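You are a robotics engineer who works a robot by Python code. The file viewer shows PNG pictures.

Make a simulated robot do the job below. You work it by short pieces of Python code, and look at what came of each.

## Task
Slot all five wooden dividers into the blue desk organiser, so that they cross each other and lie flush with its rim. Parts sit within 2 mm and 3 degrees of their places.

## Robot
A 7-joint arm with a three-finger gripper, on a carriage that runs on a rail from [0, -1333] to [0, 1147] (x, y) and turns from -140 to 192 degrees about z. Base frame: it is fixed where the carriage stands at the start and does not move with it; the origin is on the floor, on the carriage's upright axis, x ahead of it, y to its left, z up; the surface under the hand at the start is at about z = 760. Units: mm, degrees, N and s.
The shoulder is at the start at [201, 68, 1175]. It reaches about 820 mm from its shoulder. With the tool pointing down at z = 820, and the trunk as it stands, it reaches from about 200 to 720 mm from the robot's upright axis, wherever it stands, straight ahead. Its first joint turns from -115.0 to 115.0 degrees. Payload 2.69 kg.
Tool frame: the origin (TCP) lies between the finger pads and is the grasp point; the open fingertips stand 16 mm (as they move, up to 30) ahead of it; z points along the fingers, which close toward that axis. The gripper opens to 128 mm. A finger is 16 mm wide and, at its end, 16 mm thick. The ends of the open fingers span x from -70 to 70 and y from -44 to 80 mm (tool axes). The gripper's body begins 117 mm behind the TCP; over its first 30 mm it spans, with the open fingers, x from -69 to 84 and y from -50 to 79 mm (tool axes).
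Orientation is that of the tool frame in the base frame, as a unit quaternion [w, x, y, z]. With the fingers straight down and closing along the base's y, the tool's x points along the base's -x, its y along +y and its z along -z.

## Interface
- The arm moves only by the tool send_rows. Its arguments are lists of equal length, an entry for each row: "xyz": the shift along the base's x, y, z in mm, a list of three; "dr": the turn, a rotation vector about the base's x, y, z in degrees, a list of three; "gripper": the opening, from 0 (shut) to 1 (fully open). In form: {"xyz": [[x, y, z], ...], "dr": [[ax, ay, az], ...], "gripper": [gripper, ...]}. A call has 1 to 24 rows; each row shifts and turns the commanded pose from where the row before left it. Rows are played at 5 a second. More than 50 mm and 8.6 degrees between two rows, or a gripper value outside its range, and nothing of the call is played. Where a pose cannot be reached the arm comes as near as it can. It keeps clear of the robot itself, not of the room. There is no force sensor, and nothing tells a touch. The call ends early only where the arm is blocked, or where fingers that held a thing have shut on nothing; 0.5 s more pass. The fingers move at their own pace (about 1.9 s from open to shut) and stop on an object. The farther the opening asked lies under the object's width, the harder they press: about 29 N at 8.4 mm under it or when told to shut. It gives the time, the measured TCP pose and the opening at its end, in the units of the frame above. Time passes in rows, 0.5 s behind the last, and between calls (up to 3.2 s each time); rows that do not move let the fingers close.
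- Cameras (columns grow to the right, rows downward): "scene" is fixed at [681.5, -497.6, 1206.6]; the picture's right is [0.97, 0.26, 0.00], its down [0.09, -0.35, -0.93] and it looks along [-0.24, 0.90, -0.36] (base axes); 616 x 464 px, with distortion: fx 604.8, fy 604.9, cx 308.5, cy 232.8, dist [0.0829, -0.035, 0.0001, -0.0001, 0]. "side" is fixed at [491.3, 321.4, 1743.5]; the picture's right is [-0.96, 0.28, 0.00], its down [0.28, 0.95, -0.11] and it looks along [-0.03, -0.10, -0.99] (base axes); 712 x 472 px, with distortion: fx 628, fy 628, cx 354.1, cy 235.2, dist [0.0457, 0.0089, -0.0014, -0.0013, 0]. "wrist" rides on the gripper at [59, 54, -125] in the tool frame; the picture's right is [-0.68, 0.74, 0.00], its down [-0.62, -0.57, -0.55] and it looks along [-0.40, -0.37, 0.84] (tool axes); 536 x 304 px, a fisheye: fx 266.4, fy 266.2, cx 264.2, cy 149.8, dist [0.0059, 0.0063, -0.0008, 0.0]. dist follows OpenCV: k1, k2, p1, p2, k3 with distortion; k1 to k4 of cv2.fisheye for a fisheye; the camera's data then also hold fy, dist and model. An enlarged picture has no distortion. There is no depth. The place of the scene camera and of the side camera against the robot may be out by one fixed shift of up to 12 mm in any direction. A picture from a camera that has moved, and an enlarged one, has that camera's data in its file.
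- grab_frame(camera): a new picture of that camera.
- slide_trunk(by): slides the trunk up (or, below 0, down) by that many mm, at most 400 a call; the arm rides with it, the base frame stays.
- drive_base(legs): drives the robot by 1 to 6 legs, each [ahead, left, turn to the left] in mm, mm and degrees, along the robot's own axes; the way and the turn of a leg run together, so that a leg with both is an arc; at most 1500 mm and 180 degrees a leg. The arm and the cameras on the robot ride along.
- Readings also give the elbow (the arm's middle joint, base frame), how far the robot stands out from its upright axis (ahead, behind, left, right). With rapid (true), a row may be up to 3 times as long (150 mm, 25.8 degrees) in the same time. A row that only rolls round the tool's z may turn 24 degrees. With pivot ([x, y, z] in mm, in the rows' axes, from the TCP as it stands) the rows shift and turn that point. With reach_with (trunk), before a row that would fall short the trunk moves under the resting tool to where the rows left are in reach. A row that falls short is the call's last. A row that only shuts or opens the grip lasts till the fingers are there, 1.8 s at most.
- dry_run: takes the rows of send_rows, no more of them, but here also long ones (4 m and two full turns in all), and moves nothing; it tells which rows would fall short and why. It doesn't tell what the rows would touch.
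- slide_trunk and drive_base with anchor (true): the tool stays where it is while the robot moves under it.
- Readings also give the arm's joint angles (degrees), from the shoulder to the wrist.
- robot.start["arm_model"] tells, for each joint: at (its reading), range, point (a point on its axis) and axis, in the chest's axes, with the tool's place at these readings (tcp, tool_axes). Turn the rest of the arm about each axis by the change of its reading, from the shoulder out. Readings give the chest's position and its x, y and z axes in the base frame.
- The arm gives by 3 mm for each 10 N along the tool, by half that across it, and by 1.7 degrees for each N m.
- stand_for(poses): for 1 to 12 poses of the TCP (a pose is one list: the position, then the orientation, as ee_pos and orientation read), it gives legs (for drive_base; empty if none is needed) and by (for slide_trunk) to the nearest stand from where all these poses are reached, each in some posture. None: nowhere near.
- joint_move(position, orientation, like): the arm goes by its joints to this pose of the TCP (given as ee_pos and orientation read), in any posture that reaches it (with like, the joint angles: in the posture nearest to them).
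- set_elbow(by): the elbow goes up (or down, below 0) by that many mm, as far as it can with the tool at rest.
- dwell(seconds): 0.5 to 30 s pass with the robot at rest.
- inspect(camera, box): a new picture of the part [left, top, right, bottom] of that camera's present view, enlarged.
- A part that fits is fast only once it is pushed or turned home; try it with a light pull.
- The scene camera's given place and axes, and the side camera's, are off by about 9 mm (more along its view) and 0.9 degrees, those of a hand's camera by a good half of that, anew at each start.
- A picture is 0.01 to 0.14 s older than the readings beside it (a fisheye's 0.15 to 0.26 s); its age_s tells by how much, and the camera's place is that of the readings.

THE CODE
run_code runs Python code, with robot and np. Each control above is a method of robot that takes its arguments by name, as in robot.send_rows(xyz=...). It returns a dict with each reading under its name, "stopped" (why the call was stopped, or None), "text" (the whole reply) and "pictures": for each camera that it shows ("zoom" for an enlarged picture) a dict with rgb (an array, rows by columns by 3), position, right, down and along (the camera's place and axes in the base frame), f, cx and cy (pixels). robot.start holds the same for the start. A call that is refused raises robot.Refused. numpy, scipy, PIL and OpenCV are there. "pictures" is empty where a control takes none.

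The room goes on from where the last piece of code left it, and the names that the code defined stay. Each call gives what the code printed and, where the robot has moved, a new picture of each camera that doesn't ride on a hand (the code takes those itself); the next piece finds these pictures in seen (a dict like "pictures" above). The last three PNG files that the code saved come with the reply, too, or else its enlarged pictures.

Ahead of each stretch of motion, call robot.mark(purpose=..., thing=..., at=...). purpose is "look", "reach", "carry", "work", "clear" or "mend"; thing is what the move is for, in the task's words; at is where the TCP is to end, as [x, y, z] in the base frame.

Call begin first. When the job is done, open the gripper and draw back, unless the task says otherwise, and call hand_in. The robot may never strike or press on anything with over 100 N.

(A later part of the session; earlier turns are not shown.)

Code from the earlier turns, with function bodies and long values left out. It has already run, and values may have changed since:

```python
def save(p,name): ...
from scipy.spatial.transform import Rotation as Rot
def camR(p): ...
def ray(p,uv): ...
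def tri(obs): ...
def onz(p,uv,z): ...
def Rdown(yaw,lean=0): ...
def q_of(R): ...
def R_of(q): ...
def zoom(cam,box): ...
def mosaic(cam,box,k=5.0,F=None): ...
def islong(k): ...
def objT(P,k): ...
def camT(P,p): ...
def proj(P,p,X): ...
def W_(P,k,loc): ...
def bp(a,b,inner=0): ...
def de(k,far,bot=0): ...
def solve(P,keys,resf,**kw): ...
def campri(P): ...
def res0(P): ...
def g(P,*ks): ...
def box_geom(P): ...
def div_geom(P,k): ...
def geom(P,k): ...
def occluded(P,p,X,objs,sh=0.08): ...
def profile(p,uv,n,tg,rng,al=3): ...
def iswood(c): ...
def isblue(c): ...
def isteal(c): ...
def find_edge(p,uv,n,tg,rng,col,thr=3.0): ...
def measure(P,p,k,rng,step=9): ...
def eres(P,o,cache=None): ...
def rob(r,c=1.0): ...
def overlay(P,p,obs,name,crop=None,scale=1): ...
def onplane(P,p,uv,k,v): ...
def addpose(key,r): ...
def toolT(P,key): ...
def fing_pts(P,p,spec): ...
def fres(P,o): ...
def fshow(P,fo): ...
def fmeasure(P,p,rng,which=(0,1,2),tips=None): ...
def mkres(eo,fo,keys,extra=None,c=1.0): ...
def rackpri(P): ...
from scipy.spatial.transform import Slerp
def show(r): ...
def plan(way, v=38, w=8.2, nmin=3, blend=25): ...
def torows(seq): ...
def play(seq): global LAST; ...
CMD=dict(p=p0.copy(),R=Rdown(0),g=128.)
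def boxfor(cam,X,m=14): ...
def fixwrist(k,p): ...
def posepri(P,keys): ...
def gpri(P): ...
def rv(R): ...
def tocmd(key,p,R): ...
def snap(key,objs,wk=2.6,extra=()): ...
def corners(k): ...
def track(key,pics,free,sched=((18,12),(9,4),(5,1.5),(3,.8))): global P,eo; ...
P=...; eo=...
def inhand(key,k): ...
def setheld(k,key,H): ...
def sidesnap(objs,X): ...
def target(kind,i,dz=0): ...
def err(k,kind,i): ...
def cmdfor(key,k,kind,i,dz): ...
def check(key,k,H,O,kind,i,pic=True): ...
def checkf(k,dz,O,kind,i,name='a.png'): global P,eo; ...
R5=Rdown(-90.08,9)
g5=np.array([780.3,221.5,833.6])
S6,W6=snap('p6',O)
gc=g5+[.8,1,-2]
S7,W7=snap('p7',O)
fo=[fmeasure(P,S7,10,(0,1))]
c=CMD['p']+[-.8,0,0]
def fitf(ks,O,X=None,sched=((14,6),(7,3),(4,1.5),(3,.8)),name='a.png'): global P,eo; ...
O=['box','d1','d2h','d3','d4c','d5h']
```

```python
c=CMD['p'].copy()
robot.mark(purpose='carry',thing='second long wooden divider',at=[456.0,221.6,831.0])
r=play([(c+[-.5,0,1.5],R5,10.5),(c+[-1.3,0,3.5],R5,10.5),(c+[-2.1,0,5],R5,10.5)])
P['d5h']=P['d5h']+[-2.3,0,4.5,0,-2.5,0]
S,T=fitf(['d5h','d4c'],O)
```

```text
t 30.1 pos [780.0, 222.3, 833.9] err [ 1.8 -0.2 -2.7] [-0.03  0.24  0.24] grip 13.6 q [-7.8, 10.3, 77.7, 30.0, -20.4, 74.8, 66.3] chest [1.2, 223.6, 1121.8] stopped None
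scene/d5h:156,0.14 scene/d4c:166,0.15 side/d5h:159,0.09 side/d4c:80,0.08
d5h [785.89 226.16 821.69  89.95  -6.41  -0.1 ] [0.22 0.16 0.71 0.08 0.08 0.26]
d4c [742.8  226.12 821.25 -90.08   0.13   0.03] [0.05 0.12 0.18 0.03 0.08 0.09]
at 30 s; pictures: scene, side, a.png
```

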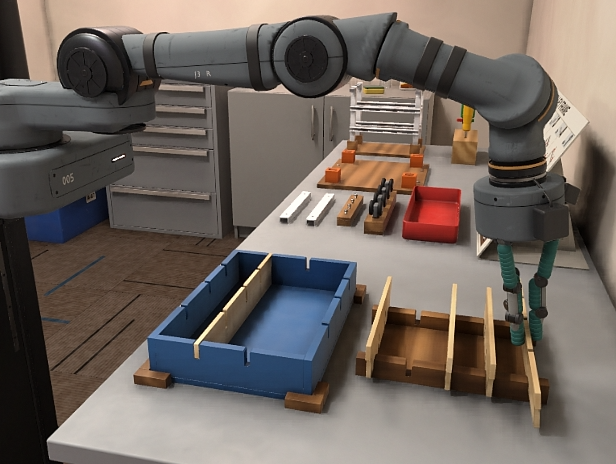

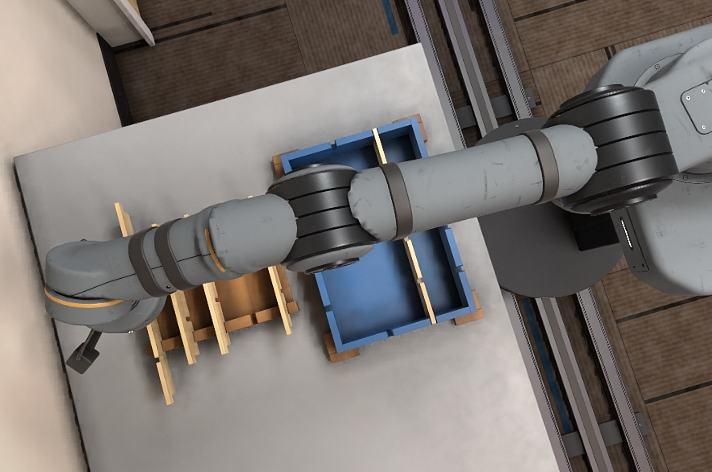

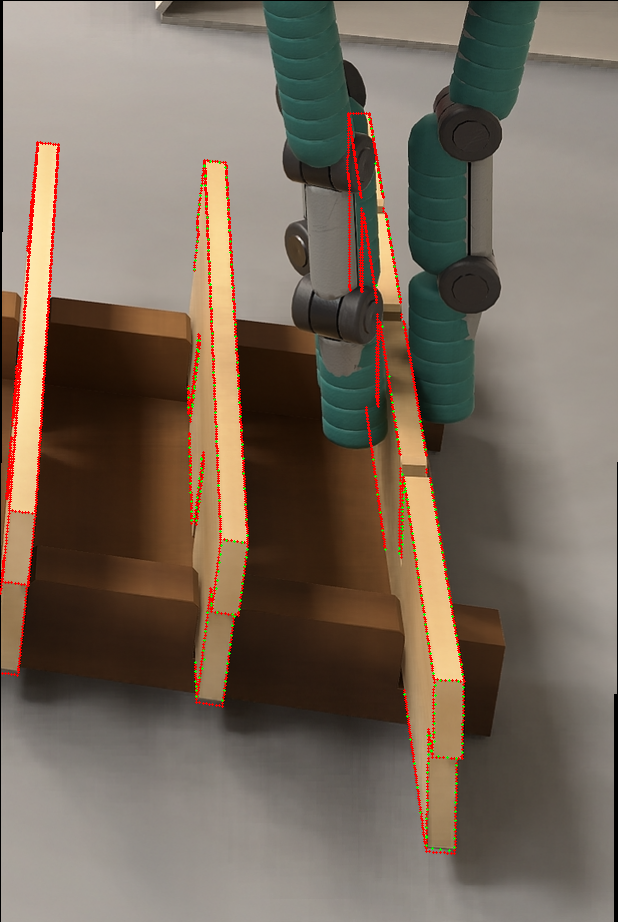

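```python
c=CMD['p'].copy()
r=play([(c+[.5,0,1.5],R5,10.5),(c+[.3,0,3],R5,10.5),(c+[0,0,4],R5,10.5)])
P['d5h']=P['d5h']+[-1.5,0,float(r['ee_pos'][2]-833.9),0,-1.5,0]
S,T=fitf(['d5h','d4c'],O)
```

```text
t 31.2 pos [778.9, 222.7, 837.3] err [ 0.7  0.2 -3.3] [ 0.06 -0.01  0.17] grip 13.6 q [-8.7, 11.5, 76.5, 31.8, -19.9, 73.7, 66.4] chest [1.0, 223.6, 1121.9] stopped None
scene/d5h:155,0.13 scene/d4c:166,0.18 side/d5h:159,0.10 side/d4c:78,0.09
d5h [786.03 226.22 821.97  89.95  -6.24  -0.04] [0.22 0.16 0.73 0.09 0.08 0.27]
d4c [742.81 226.12 821.25 -90.09   0.13   0.02] [0.05 0.12 0.18 0.03 0.08 0.09]
at 31 s; pictures: scene, side, a.png
```

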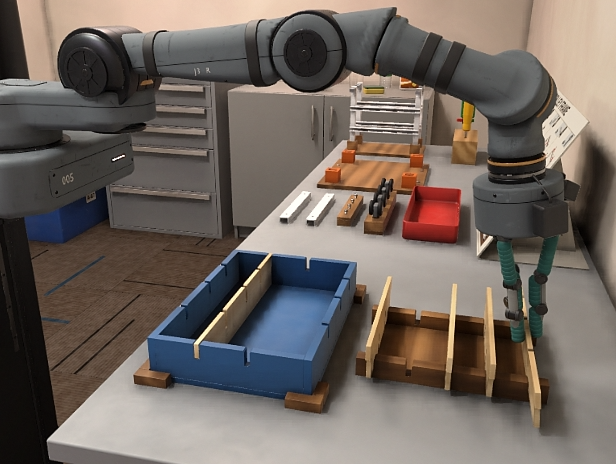

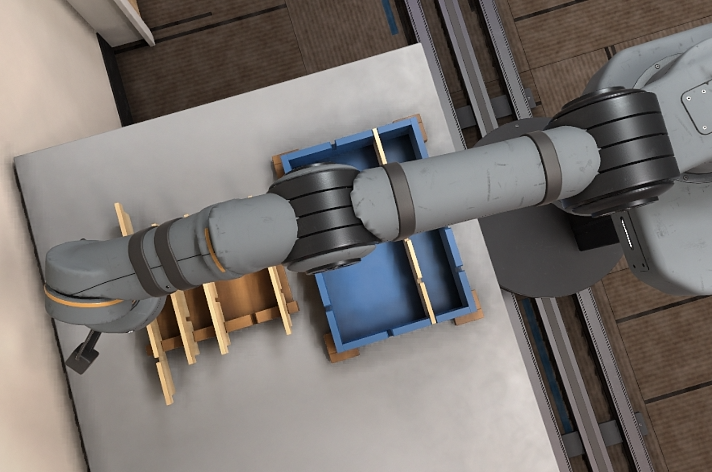

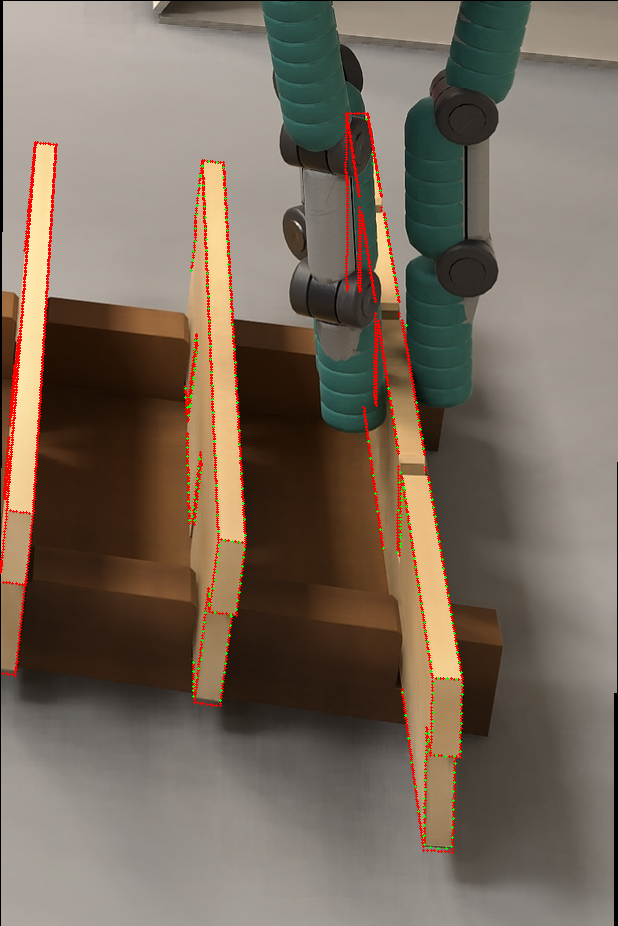

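```python
c=CMD['p'].copy(); z0=r['ee_pos'][2]
r=play([(c+[1.3,0,0],R5,10.5),(c+[2.5,0,0],R5,10.5),(c+[2.5,0,1],R5,10.5),(c+[2.4,0,2],R5,10.5)])
P['d5h']=P['d5h']+[1.3,0,float(r['ee_pos'][2]-z0),0,1.3,0]
S,T=fitf(['d5h','d4c'],O)
```

```text
t 32.3 pos [780.1, 225.7, 843.3] err [-0.5  3.2  0.7] [0.06 0.16 0.25] grip 14.3 q [-7.2, 9.3, 77.3, 29.0, -21.0, 76.5, 66.1] chest [-1.0, 223.6, 1122.8] stopped None
scene/d5h:145,0.11 scene/d4c:166,0.18 side/d5h:160,0.08 side/d4c:78,0.10
d5h [786.68 228.34 825.88  89.88  -5.55   2.81] [0.21 0.16 0.68 0.08 0.08 0.24]
d4c [742.81 226.12 821.23 -90.08   0.13   0.01] [0.05 0.12 0.18 0.03 0.08 0.09]
at 32 s; pictures: scene, side, a.png
```

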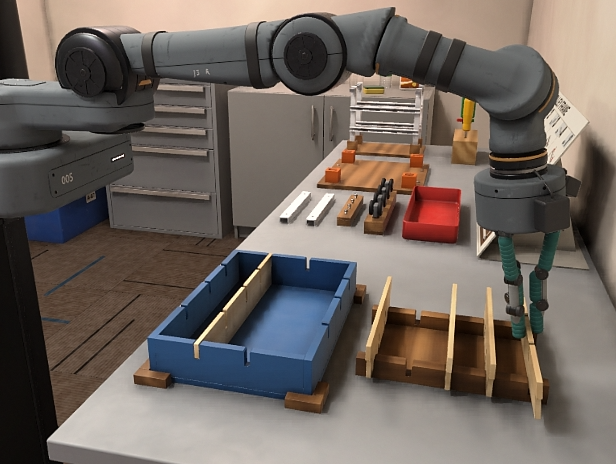

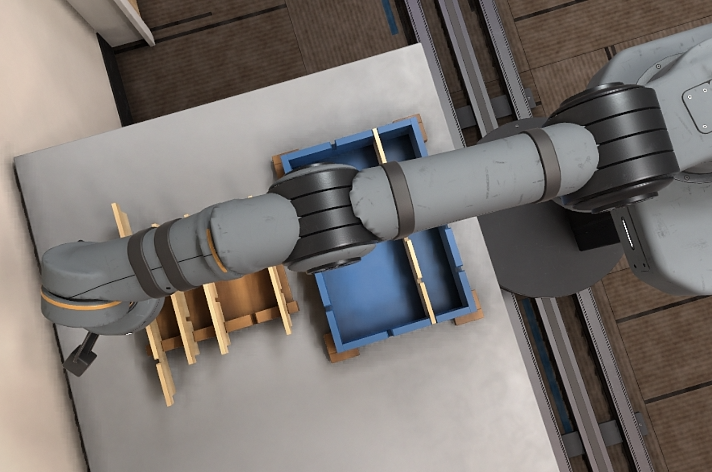

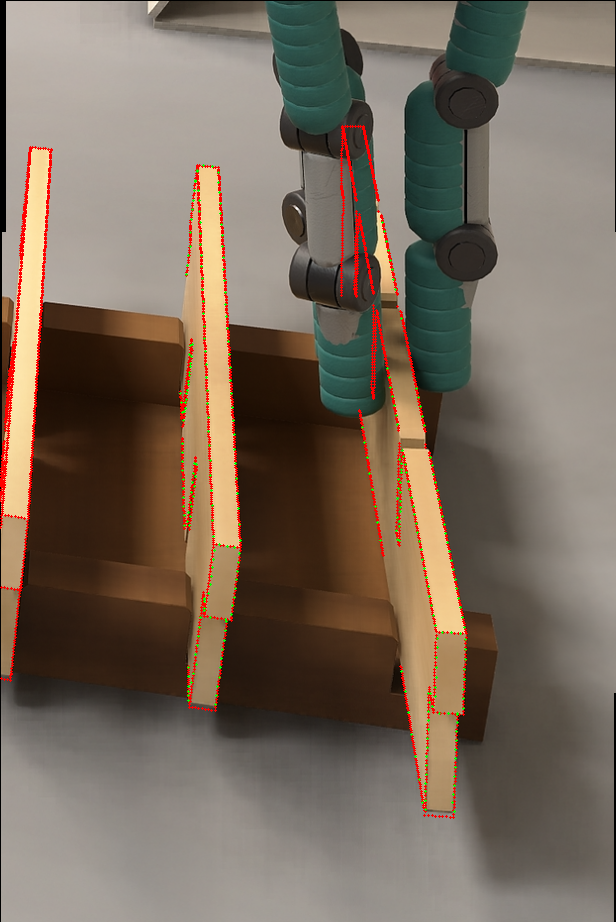

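```python
c=CMD['p'].copy(); z0=r['ee_pos'][2]
r=play([(c+[1.2,0,0],R5,10.5),(c+[1.3,0,1],R5,10.5),(c+[1.2,0,3],R5,10.5),(c+[.8,0,5],R5,10.5)])
P['d5h']=P['d5h']+[.8,0,float(r['ee_pos'][2]-z0),0,.8,0]
S,T=fitf(['d5h','d4c'],O)
```

```text
t 33.6 pos [779.4, 223.6, 846.2] err [-2.   1.1 -1.4] [ 0.22 -0.    0.26] grip 14.3 q [-6.8, 9.1, 76.8, 28.9, -21.2, 77.2, 65.8] chest [-1.2, 223.4, 1122.7] stopped None
scene/d5h:148,0.09 scene/d4c:166,0.17 side/d5h:162,0.07 side/d4c:77,0.09
d5h [786.84 226.68 830.15  89.86  -5.37   2.75] [0.2  0.16 0.65 0.08 0.08 0.23]
d4c [742.8  226.14 821.25 -90.09   0.13   0.01] [0.05 0.13 0.18 0.03 0.08 0.09]
at 34 s; pictures: scene, side, a.png
```

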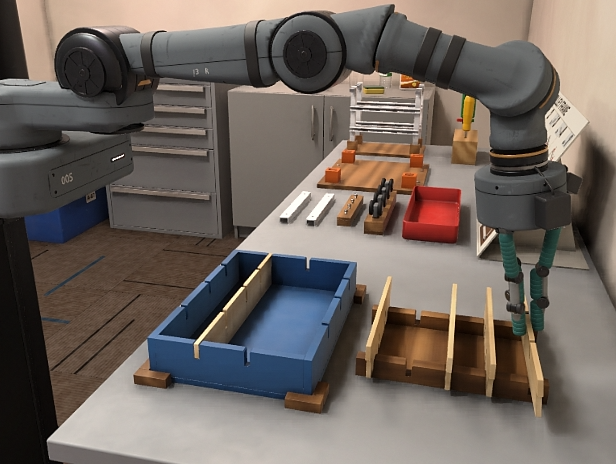

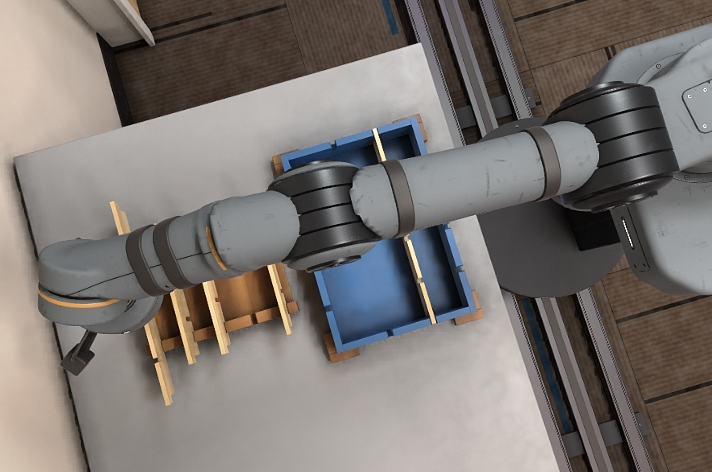

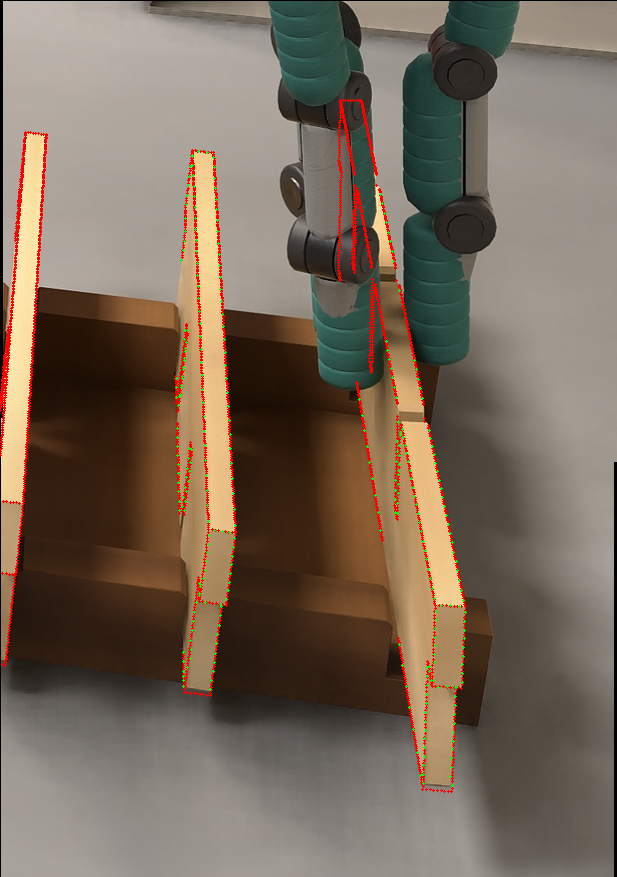

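```python
c=CMD['p'].copy(); z0=r['ee_pos'][2]
r=play([(c+[-.6,0,2],R5,10.5),(c+[-1.6,0,5],R5,10.5),(c+[-2.7,0,9],R5,10.5),(c+[-3.4,0,14],R5,10.5),(c+[-4,0,20],R5,0),(c+[-4.6,0,25],R5,0),(c+[-4.8,0,26],R5,0),(c+[-4.8,0,26],R5,0)])
P['d5h']=P['d5h']+[-4.5,0,26,0,-3.3,0]
S,T=fitf(['d5h','d4c'],O)
S8,W8=snap('p8',O)
track('p8',[dict(W8,objs=[o for o in O if o!='d5h'])],[])
track('p8',[S,T,W8],['d5h'],sched=((7,3),(4,1.5),(3,.8)))
overlay(P,W8,eo,'b.png')
```

```text
t 35.3 pos [776.8, 222.9, 873.2] err [ 0.2  0.4 -0.4] [ 0.15 -0.08  0.09] grip 13.3 q [-8.6, 11.4, 72.0, 33.5, -21.0, 77.2, 65.1] chest [-1.1, 223.4, 1122.7] stopped None
scene/d5h:152,0.18 scene/d4c:166,0.16 side/d5h:161,0.14 side/d4c:75,0.11
d5h [783.37 226.94 855.65  89.56  -8.81   2.77] [0.26 0.2  0.81 0.09 0.07 0.28]
d4c [742.8  226.14 821.23 -90.08   0.14   0.01] [0.05 0.14 0.18 0.03 0.08 0.09]
wrist/box:197,0.29 wrist/d1:79,0.47 wrist/d2h:54,0.19 wrist/d3:64,0.07 wrist/d4c:66,0.21
tool [776.94 221.72 873.47] minus cmd [ 0.34 -0.78 -0.13] [ 0.31 -0.21  0.14] minus read [ 0.23 -0.46  0.98  0.07 -0.14  0.04] sd [0.06 0.13 0.17 0.04 0.03 0.02]
scene/d3:99,0.16 scene/d4c:166,0.16 scene/d5h:152,0.20 side/d3:55,0.11 side/d4c:75,0.11 side/d5h:162,0.12 wrist/box:198,0.29 wrist/d1:78,0.46 wrist/d2h:54,0.18 wrist/d3:64,0.06 wrist/d4c:67,0.22 wrist/d5h:146,0.23
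tool [776.93 221.77 873.39] minus cmd [ 0.33 -0.73 -0.21] [ 0.3  -0.19  0.16] minus read [ 0.22 -0.41  0.89  0.06 -0.12  0.05] sd [0.06 0.11 0.14 0.04 0.02 0.02]
d5h [783.1  226.79 856.5   89.65  -8.85   2.49] sd [0.04 0.1  0.12 0.02 0.06 0.06] in hand [ 4.92  3.4  17.69] u [57.23 -0.02  2.84] w [  2.84   0.35 -57.23]
at 35 s; pictures: scene, side, a.png, b.png
```

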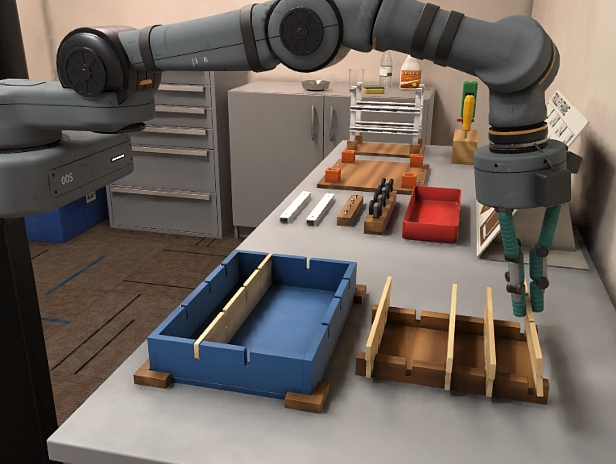

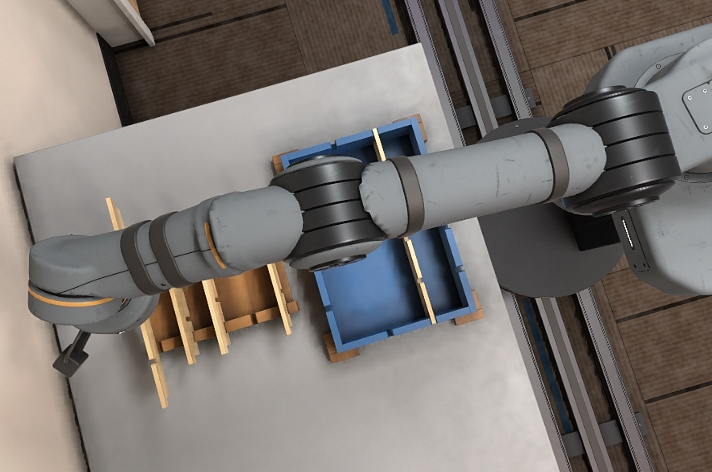

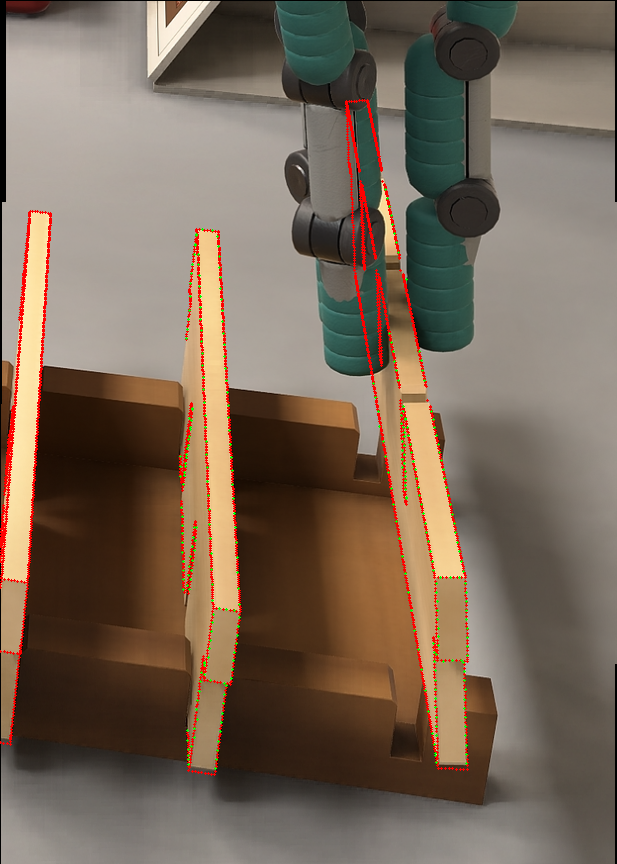

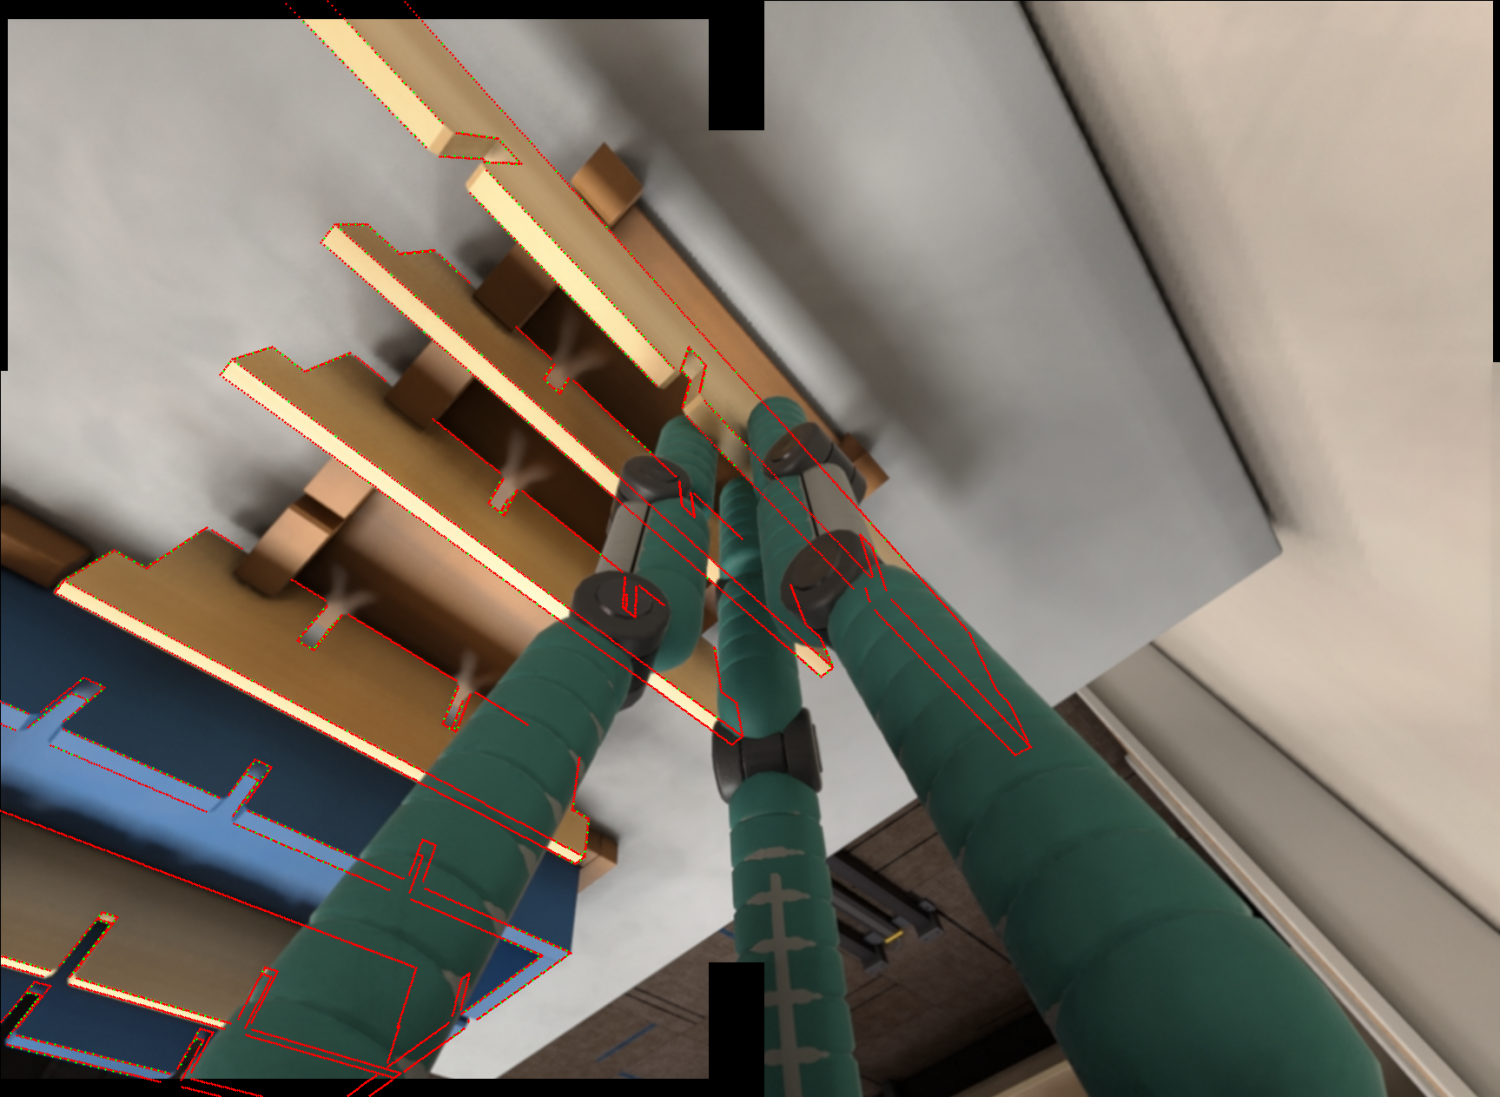

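```python
Hh=inhand('p8','d5h')
def toolfor(H,kind,i,dz):
    Rt,tt=target(kind,i,dz); R=Rt@H[0].T; return tt-R@H[1],R
ph,Rh=toolfor(Hh,'L',1,59); print(ph,rv(Rh@Rdown(-90).T))
c=CMD['p'].copy(); Rl=Rot.from_euler('y',-9,degrees=True).as_matrix()@Rh
seq=plan([(c+[-12,0,38],Rl,0),(c+[-45,0,48],Rl,0),(ph+[25,0,20],Rh,0),(ph+[0,0,6],Rh,0),(ph,Rh,0)],v=34)
seq+=[seq[-1]]*2
t=robot.dry_run(**torows(seq))['text']; print(len(seq),t)
if 'every row' in t:
    r=play(seq)
    O=['box','d1','d2h','d3','d4','d5h']
    S9,W9,T9=check('p9','d5h',Hh,O,'L',1)
    e,S,T=checkf('d5h',[0,0,0],O,'L',1)
```

```text
[456.17 220.74 895.73] [ 2.84 -0.35 -0.09]
15 every row is in reach
t 38.3 pos [454.2, 222.6, 898.4] err [-1.97  1.86  2.67] [-0.16  0.11  0.01] grip 13.3 q [-41.4, 64.4, 26.1, 125.1, -3.5, 34.6, 53.5] chest [0.4, 223.4, 1121.8] stopped None
wrist/box:440,0.20 wrist/d1:86,0.27 wrist/d2h:79,0.12 wrist/d3:3,0.42
tool [455.95 222.2  897.64] minus cmd [-0.22  1.46  1.91] [ 0.06  0.15 -0.02] minus read [ 0.98 -0.06  0.36  0.11  0.05 -0.01] sd [0.08 0.1  0.04 0.04 0.04 0.01]
scene/box:562,0.14 scene/d1:24,0.13 scene/d2h:109,0.19 scene/d5h:198,0.29 wrist/box:439,0.16 wrist/d1:86,0.27 wrist/d2h:76,0.60 wrist/d3:4,0.28 wrist/d5h:116,0.35 side/box:516,0.11 side/d1:65,0.04 side/d2h:97,0.15 side/d5h:125,0.35
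tool [455.55 222.26 897.7 ] minus cmd [-0.63  1.52  1.97] [ 0.06 -0.01 -0.  ] minus read [ 0.57 -0.    0.42  0.12 -0.11  0.  ] sd [0.05 0.1  0.04 0.04 0.02 0.02]
d5h [458.97 228.17 880.34  89.92   0.03  -0.07] sd [0.04 0.11 0.11 0.02 0.08 0.05] in hand [ 5.03  3.3  17.65] u [57.23 -0.03  2.83] w [  2.83   0.39 -57.23]
ERR d5h pos [-0.72  1.64 61.02] rot [0.07 0.03 0.  ]
scene/d5h:198,0.27 side/d5h:124,0.23 scene/box:562,0.14 side/box:517,0.11 [0.05 0.19 0.11 0.02 0.09 0.05]
ERR d5h pos [-0.8   1.87 61.01] rot [ 0.12  0.04 -0.01]
at 38 s; pictures: scene, side, a.png
```

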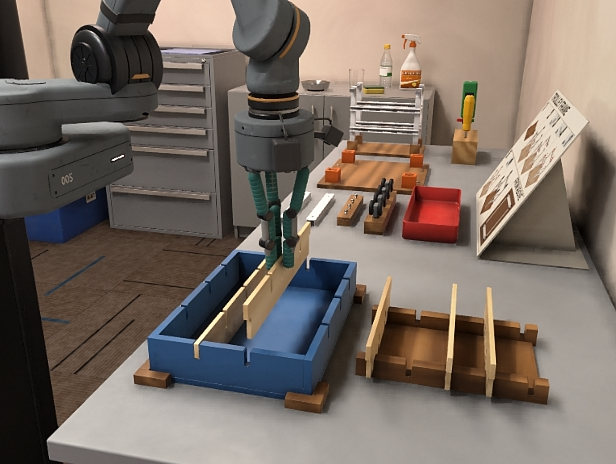

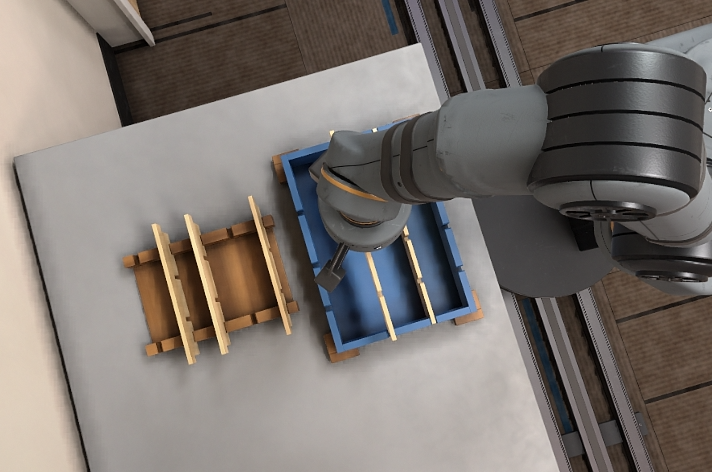

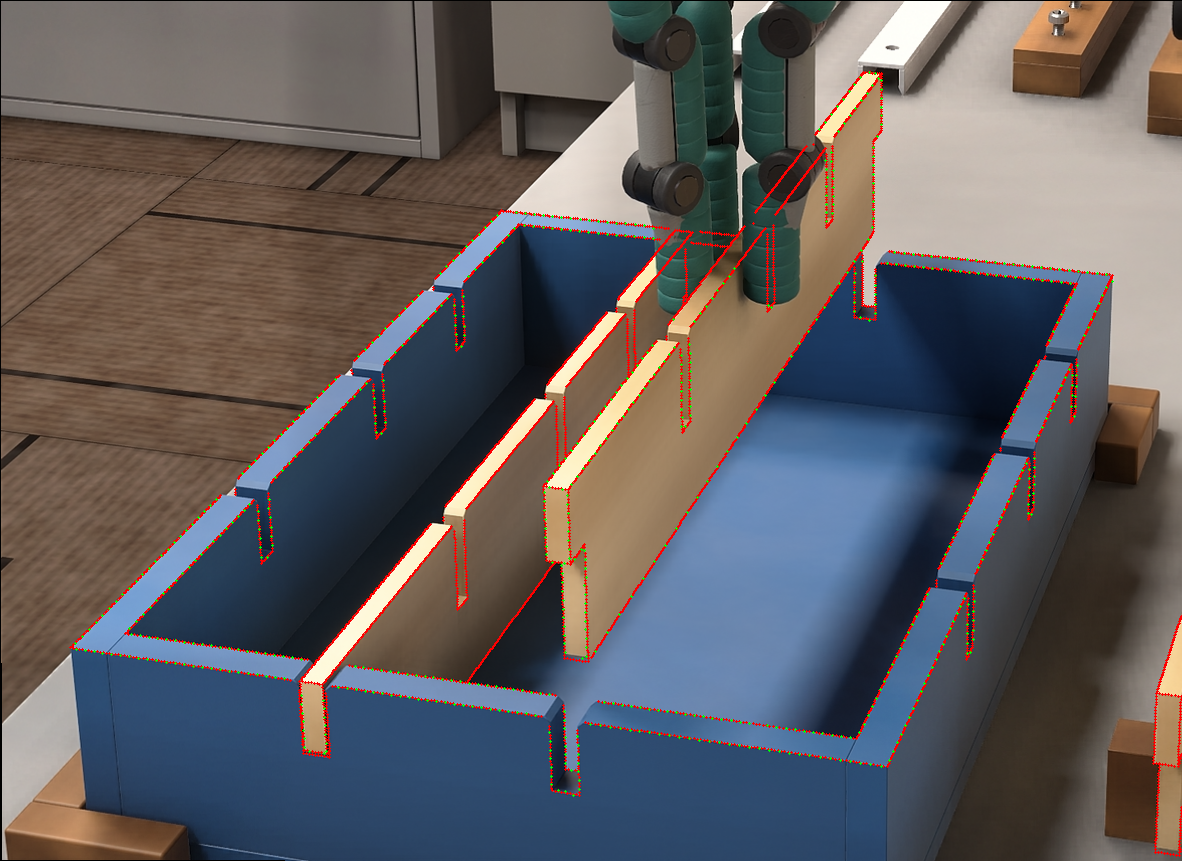

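```python
c=CMD['p'].copy(); Rc=CMD['R']; d=np.array([.75,-1.7,0])
r=play([(c+d+[0,0,-z],Rc,0) for z in (3,8,16,23,26,26)])
e,S,T=checkf('d5h',CMD['p']-c,O,'L',1)
```

```text
t 39.7 pos [457.9, 219.6, 870.7] err [0.98 0.56 0.97] [-0.16  0.11 -0.07] grip 13.3 q [-41.7, 65.3, 31.0, 125.3, -0.9, 28.5, 53.5] chest [0.5, 223.3, 1121.8] stopped None
scene/d5h:172,0.23 side/d5h:121,0.19 scene/box:551,0.14 side/box:520,0.12 [0.05 0.18 0.12 0.02 0.1  0.05]
ERR d5h pos [ 0.64 -1.56 34.44] rot [ 0.1   0.01 -0.12]
at 40 s; pictures: scene, side, a.png
```

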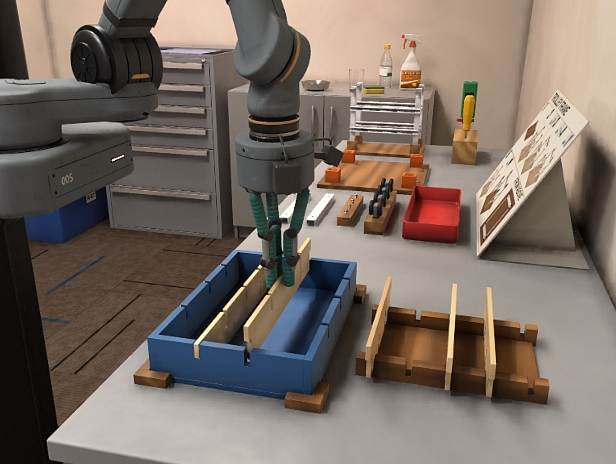

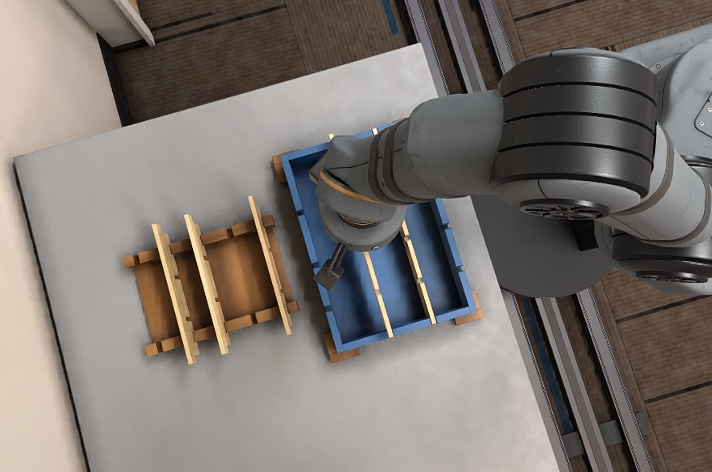

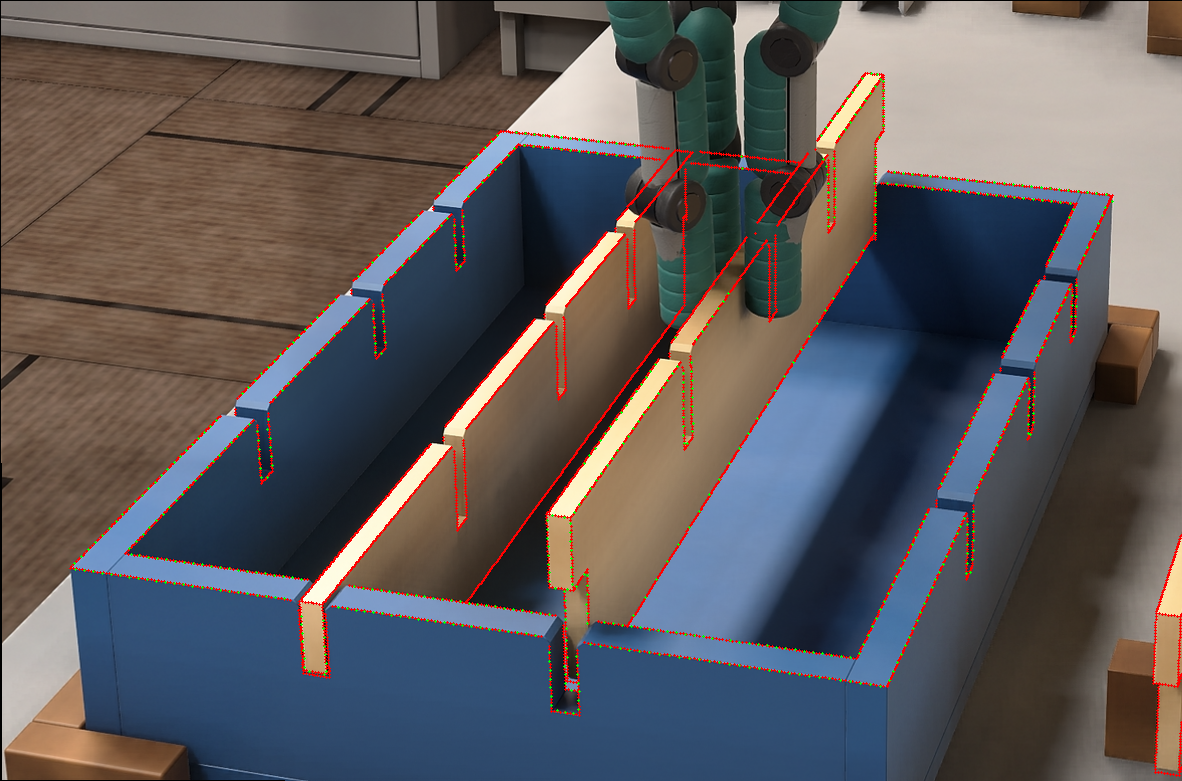

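```python
c=CMD['p'].copy(); d=np.array([-.65,1.45,0])
r=play([(c+d+[0,0,-z],Rc,0) for z in (.5,1.5,4,7,8,8)])
e,S,T=checkf('d5h',CMD['p']-c,O,'L',1)
```

```text
t 41.1 pos [455.6, 221.5, 863.6] err [-0.67  1.01  1.87] [-0.16 -0.05 -0.07] grip 13.3 q [-44.8, 68.9, 33.3, 123.7, -0.5, 27.9, 52.9] chest [-0.1, 223.2, 1121.2] stopped None
scene/d5h:154,0.24 side/d5h:121,0.19 scene/box:545,0.15 side/box:541,0.12 [0.05 0.18 0.13 0.02 0.12 0.06]
ERR d5h pos [-0.74  0.19 27.08] rot [ 0.22  0.06 -0.15]
at 41 s; pictures: scene, side, a.png
```

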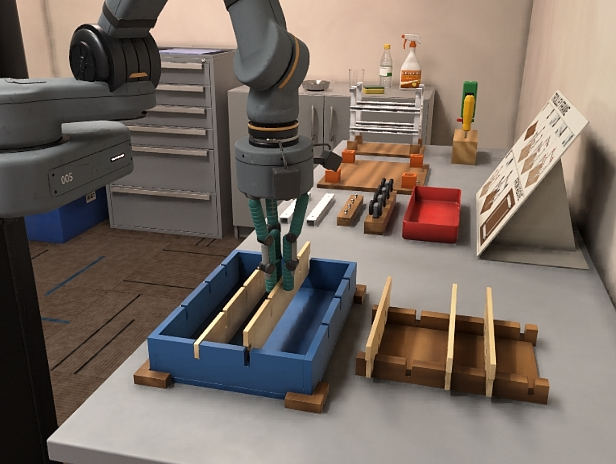

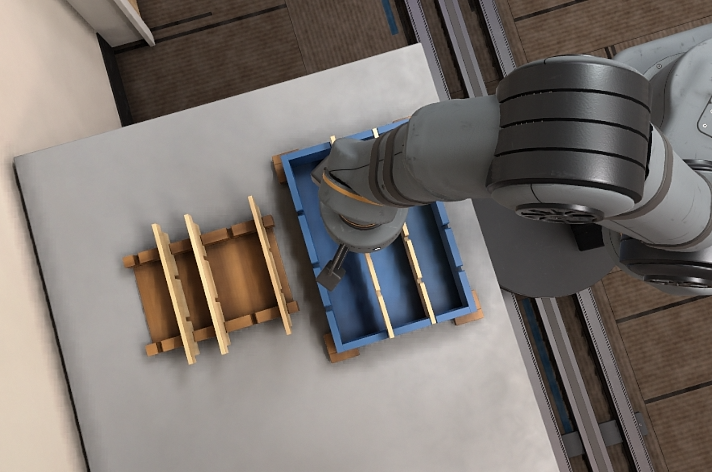

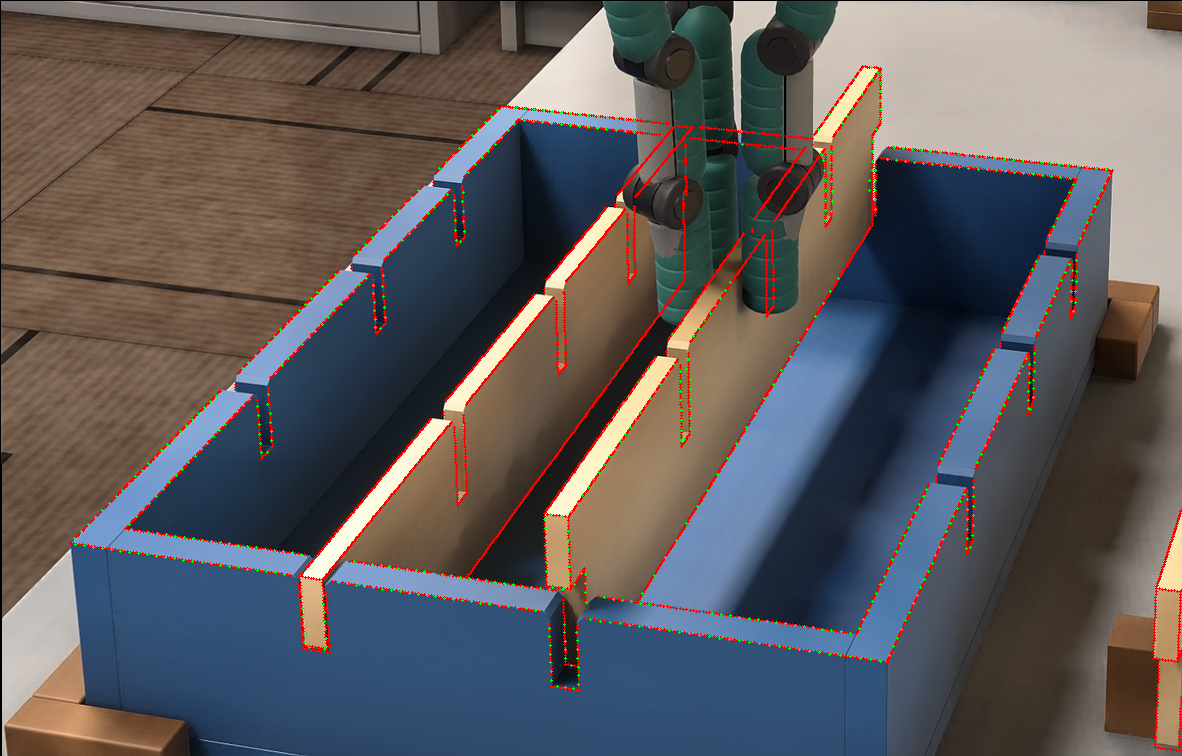

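```python
c=CMD['p'].copy(); d=np.array([.4,-.1,0]); Rc=Rot.from_rotvec([-.15,0,.12],degrees=True).as_matrix()@CMD['R']
robot.mark(purpose='work',thing='second long wooden divider',at=[float(x) for x in c+d+[0,0,-28.4]])
r=play([(c+d+[0,0,-z],Rc,0) for z in (4,9,15,22,26.5,28.4,28.4)])
e,S,T=checkf('d5h',[.6,-.1,-27.1],O,'L',1)
```

```text
t 42.5 pos [457.0, 221.9, 835.4] err [0.33 1.51 2.07] [-0.18  0.11 -0.19] grip 13.3 q [-45.6, 69.4, 38.4, 123.3, 1.7, 22.2, 53.7] chest [-0.0, 222.9, 1121.2] stopped None
scene/d5h:83,0.22 side/d5h:123,0.15 scene/box:544,0.30 side/box:541,0.36 [0.07 0.4  0.21 0.03 0.16 0.12]
ERR d5h pos [0.54 1.12 0.07] rot [-0.    2.02  0.03]
at 43 s; pictures: scene, side, a.png
```

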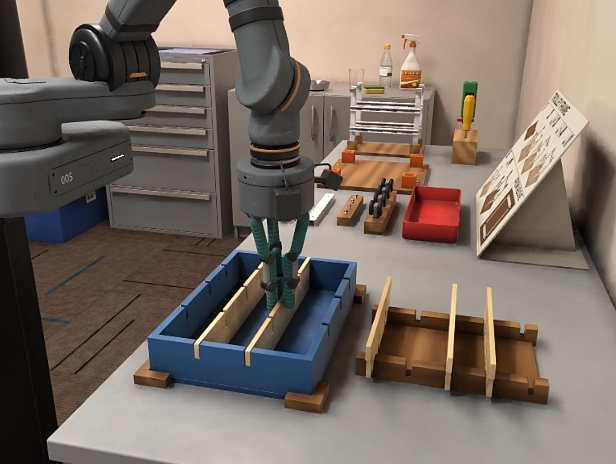

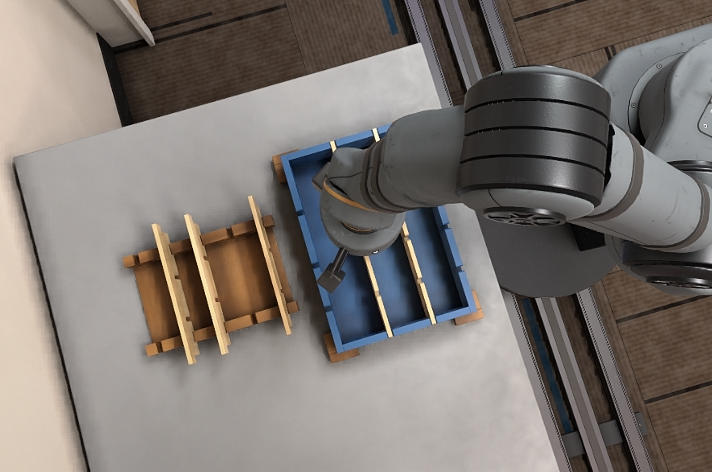

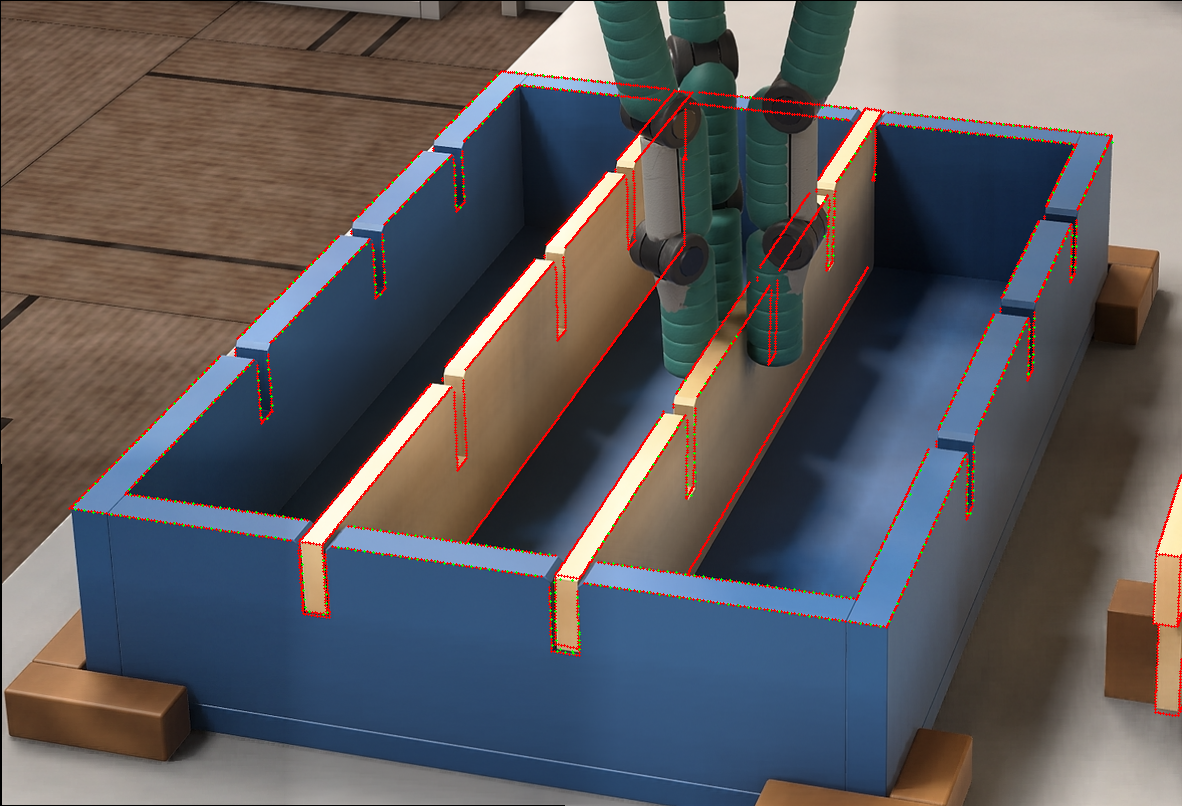

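```python
def release_and_reach(g,Rg,name_old,name_new,op=27,zt=884):
    c=CMD['p'].copy(); Rc=CMD['R']; old=CMD['g']; CMD['g']=op
    dirn=(g-c)*[1,1,0]; dirn/=np.linalg.norm(dirn); S_=Slerp([0,1],Rot.from_matrix([Rc,Rg]))
    up=np.array([c[0],c[1],862.])
    seq=plan([(up,Rc,op),(up+dirn*22+[0,0,zt-864],S_(.08).as_matrix(),34),(np.array([g[0],g[1],zt])-dirn*25,S_(.94).as_matrix(),40),(np.array([g[0],g[1],864]),Rg,40),(g,Rg,36)],v=32)
    CMD['g']=old; seq=[(c,Rc,op)]+seq+[seq[-1]]
    t=robot.dry_run(**torows(seq))['text']; print(len(seq),t)
    assert 'every row' in t
    robot.mark(purpose='clear',thing=name_old,at=[float(x) for x in seq[2][0]]); play(seq[:3])
    robot.mark(purpose='reach',thing=name_new,at=[float(x) for x in g]); return play(seq[3:])
g4=np.array([736.9,234.0,825.0]); R4=Rdown(-90.08,2.5)
r=release_and_reach(g4,R4,'second long wooden divider','first short wooden divider')
S10,W10=snap('p10',O)
track('p10',[dict(W10,objs=['d1','d3','d4'])],[])
def fitbox(ks,O,name='a.png'):
    global P,eo
    X=corners('box'); S=mosaic('scene',boxfor('scene',X,14)); S['objs']=list(O); T=sidesnap(O,X); P0=dict(P); ks=['box']+ks
    for rng,cc in ((4,1.5),(3,.8),(2.5,.6)):
        eo=[o for o in (measure(P,p,k,rng) for p in (S,T) for k in ks) if o]
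        P,SD,s=solve(P,ks,lambda Q:np.concatenate([rob(eres(Q,o),cc)/1.5 for o in eo]+[(Q[k]-P0[k])/4 for k in ks]),max_nfev=15)
    print(' '.join('%s/%s:%d,%.2f'%(o['p']['cam'],o['k'],len(o['m']),np.median(np.abs(eres(P,o)))) for o in eo)); print('box',P['box'])
    for k in ks[1:]: err(k,*SLOT[k])
    overlay(P,S,eo,name); return S,T
SLOT={'d2h':('L',0),'d5h':('L',1),'d4h':('S',2),'d1h':('S',1),'d3h':('S',0)}
P['d5h'][4]=0; P['d5h'][0]-=.3; P['d5h'][1]-=.7
S,T=fitbox(['d2h','d5h'],O)
```

```text
16 every row is in reach
t 44.0 pos [461.5, 223.5, 867.8] err [0.18 2.88 1.57] [-0.21  0.06 -0.03] grip 26.7 q [-44.4, 67.5, 32.5, 123.2, -1.7, 28.9, 54.4] chest [0.4, 222.9, 1121.1] stopped None
t 47.4 pos [737.7, 233.6, 828.2] err [ 0.8 -0.4  3.2] [ 0.    0.07 -0.08] grip 34.6 q [-12.7, 15.3, 73.9, 39.8, -21.0, 75.3, 66.3] chest [-0.2, 222.5, 1122.9] stopped None
wrist/d1:98,0.43 wrist/d3:67,0.15 wrist/d4:89,0.27
tool [737.46 234.69 827.71] minus cmd [0.56 0.69 2.71] [-0.15  0.05  0.  ] minus read [-0.15  0.87  0.48 -0.19  0.    0.09] sd [0.05 0.09 0.14 0.06 0.06 0.03]
scene/box:586,0.11 scene/d2h:145,0.13 scene/d5h:160,0.20 side/box:494,0.09 side/d2h:104,0.13 side/d5h:107,0.12
box [434.8  226.66 819.32  -0.07]
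ERR d2h pos [-0.13 -0.28 -0.06] rot [ 0.01 -0.07 -0.05]
ERR d5h pos [ 0.4  -0.03 -0.12] rot [-0.01  0.18  0.  ]
at 47 s; pictures: scene, side, a.png
```

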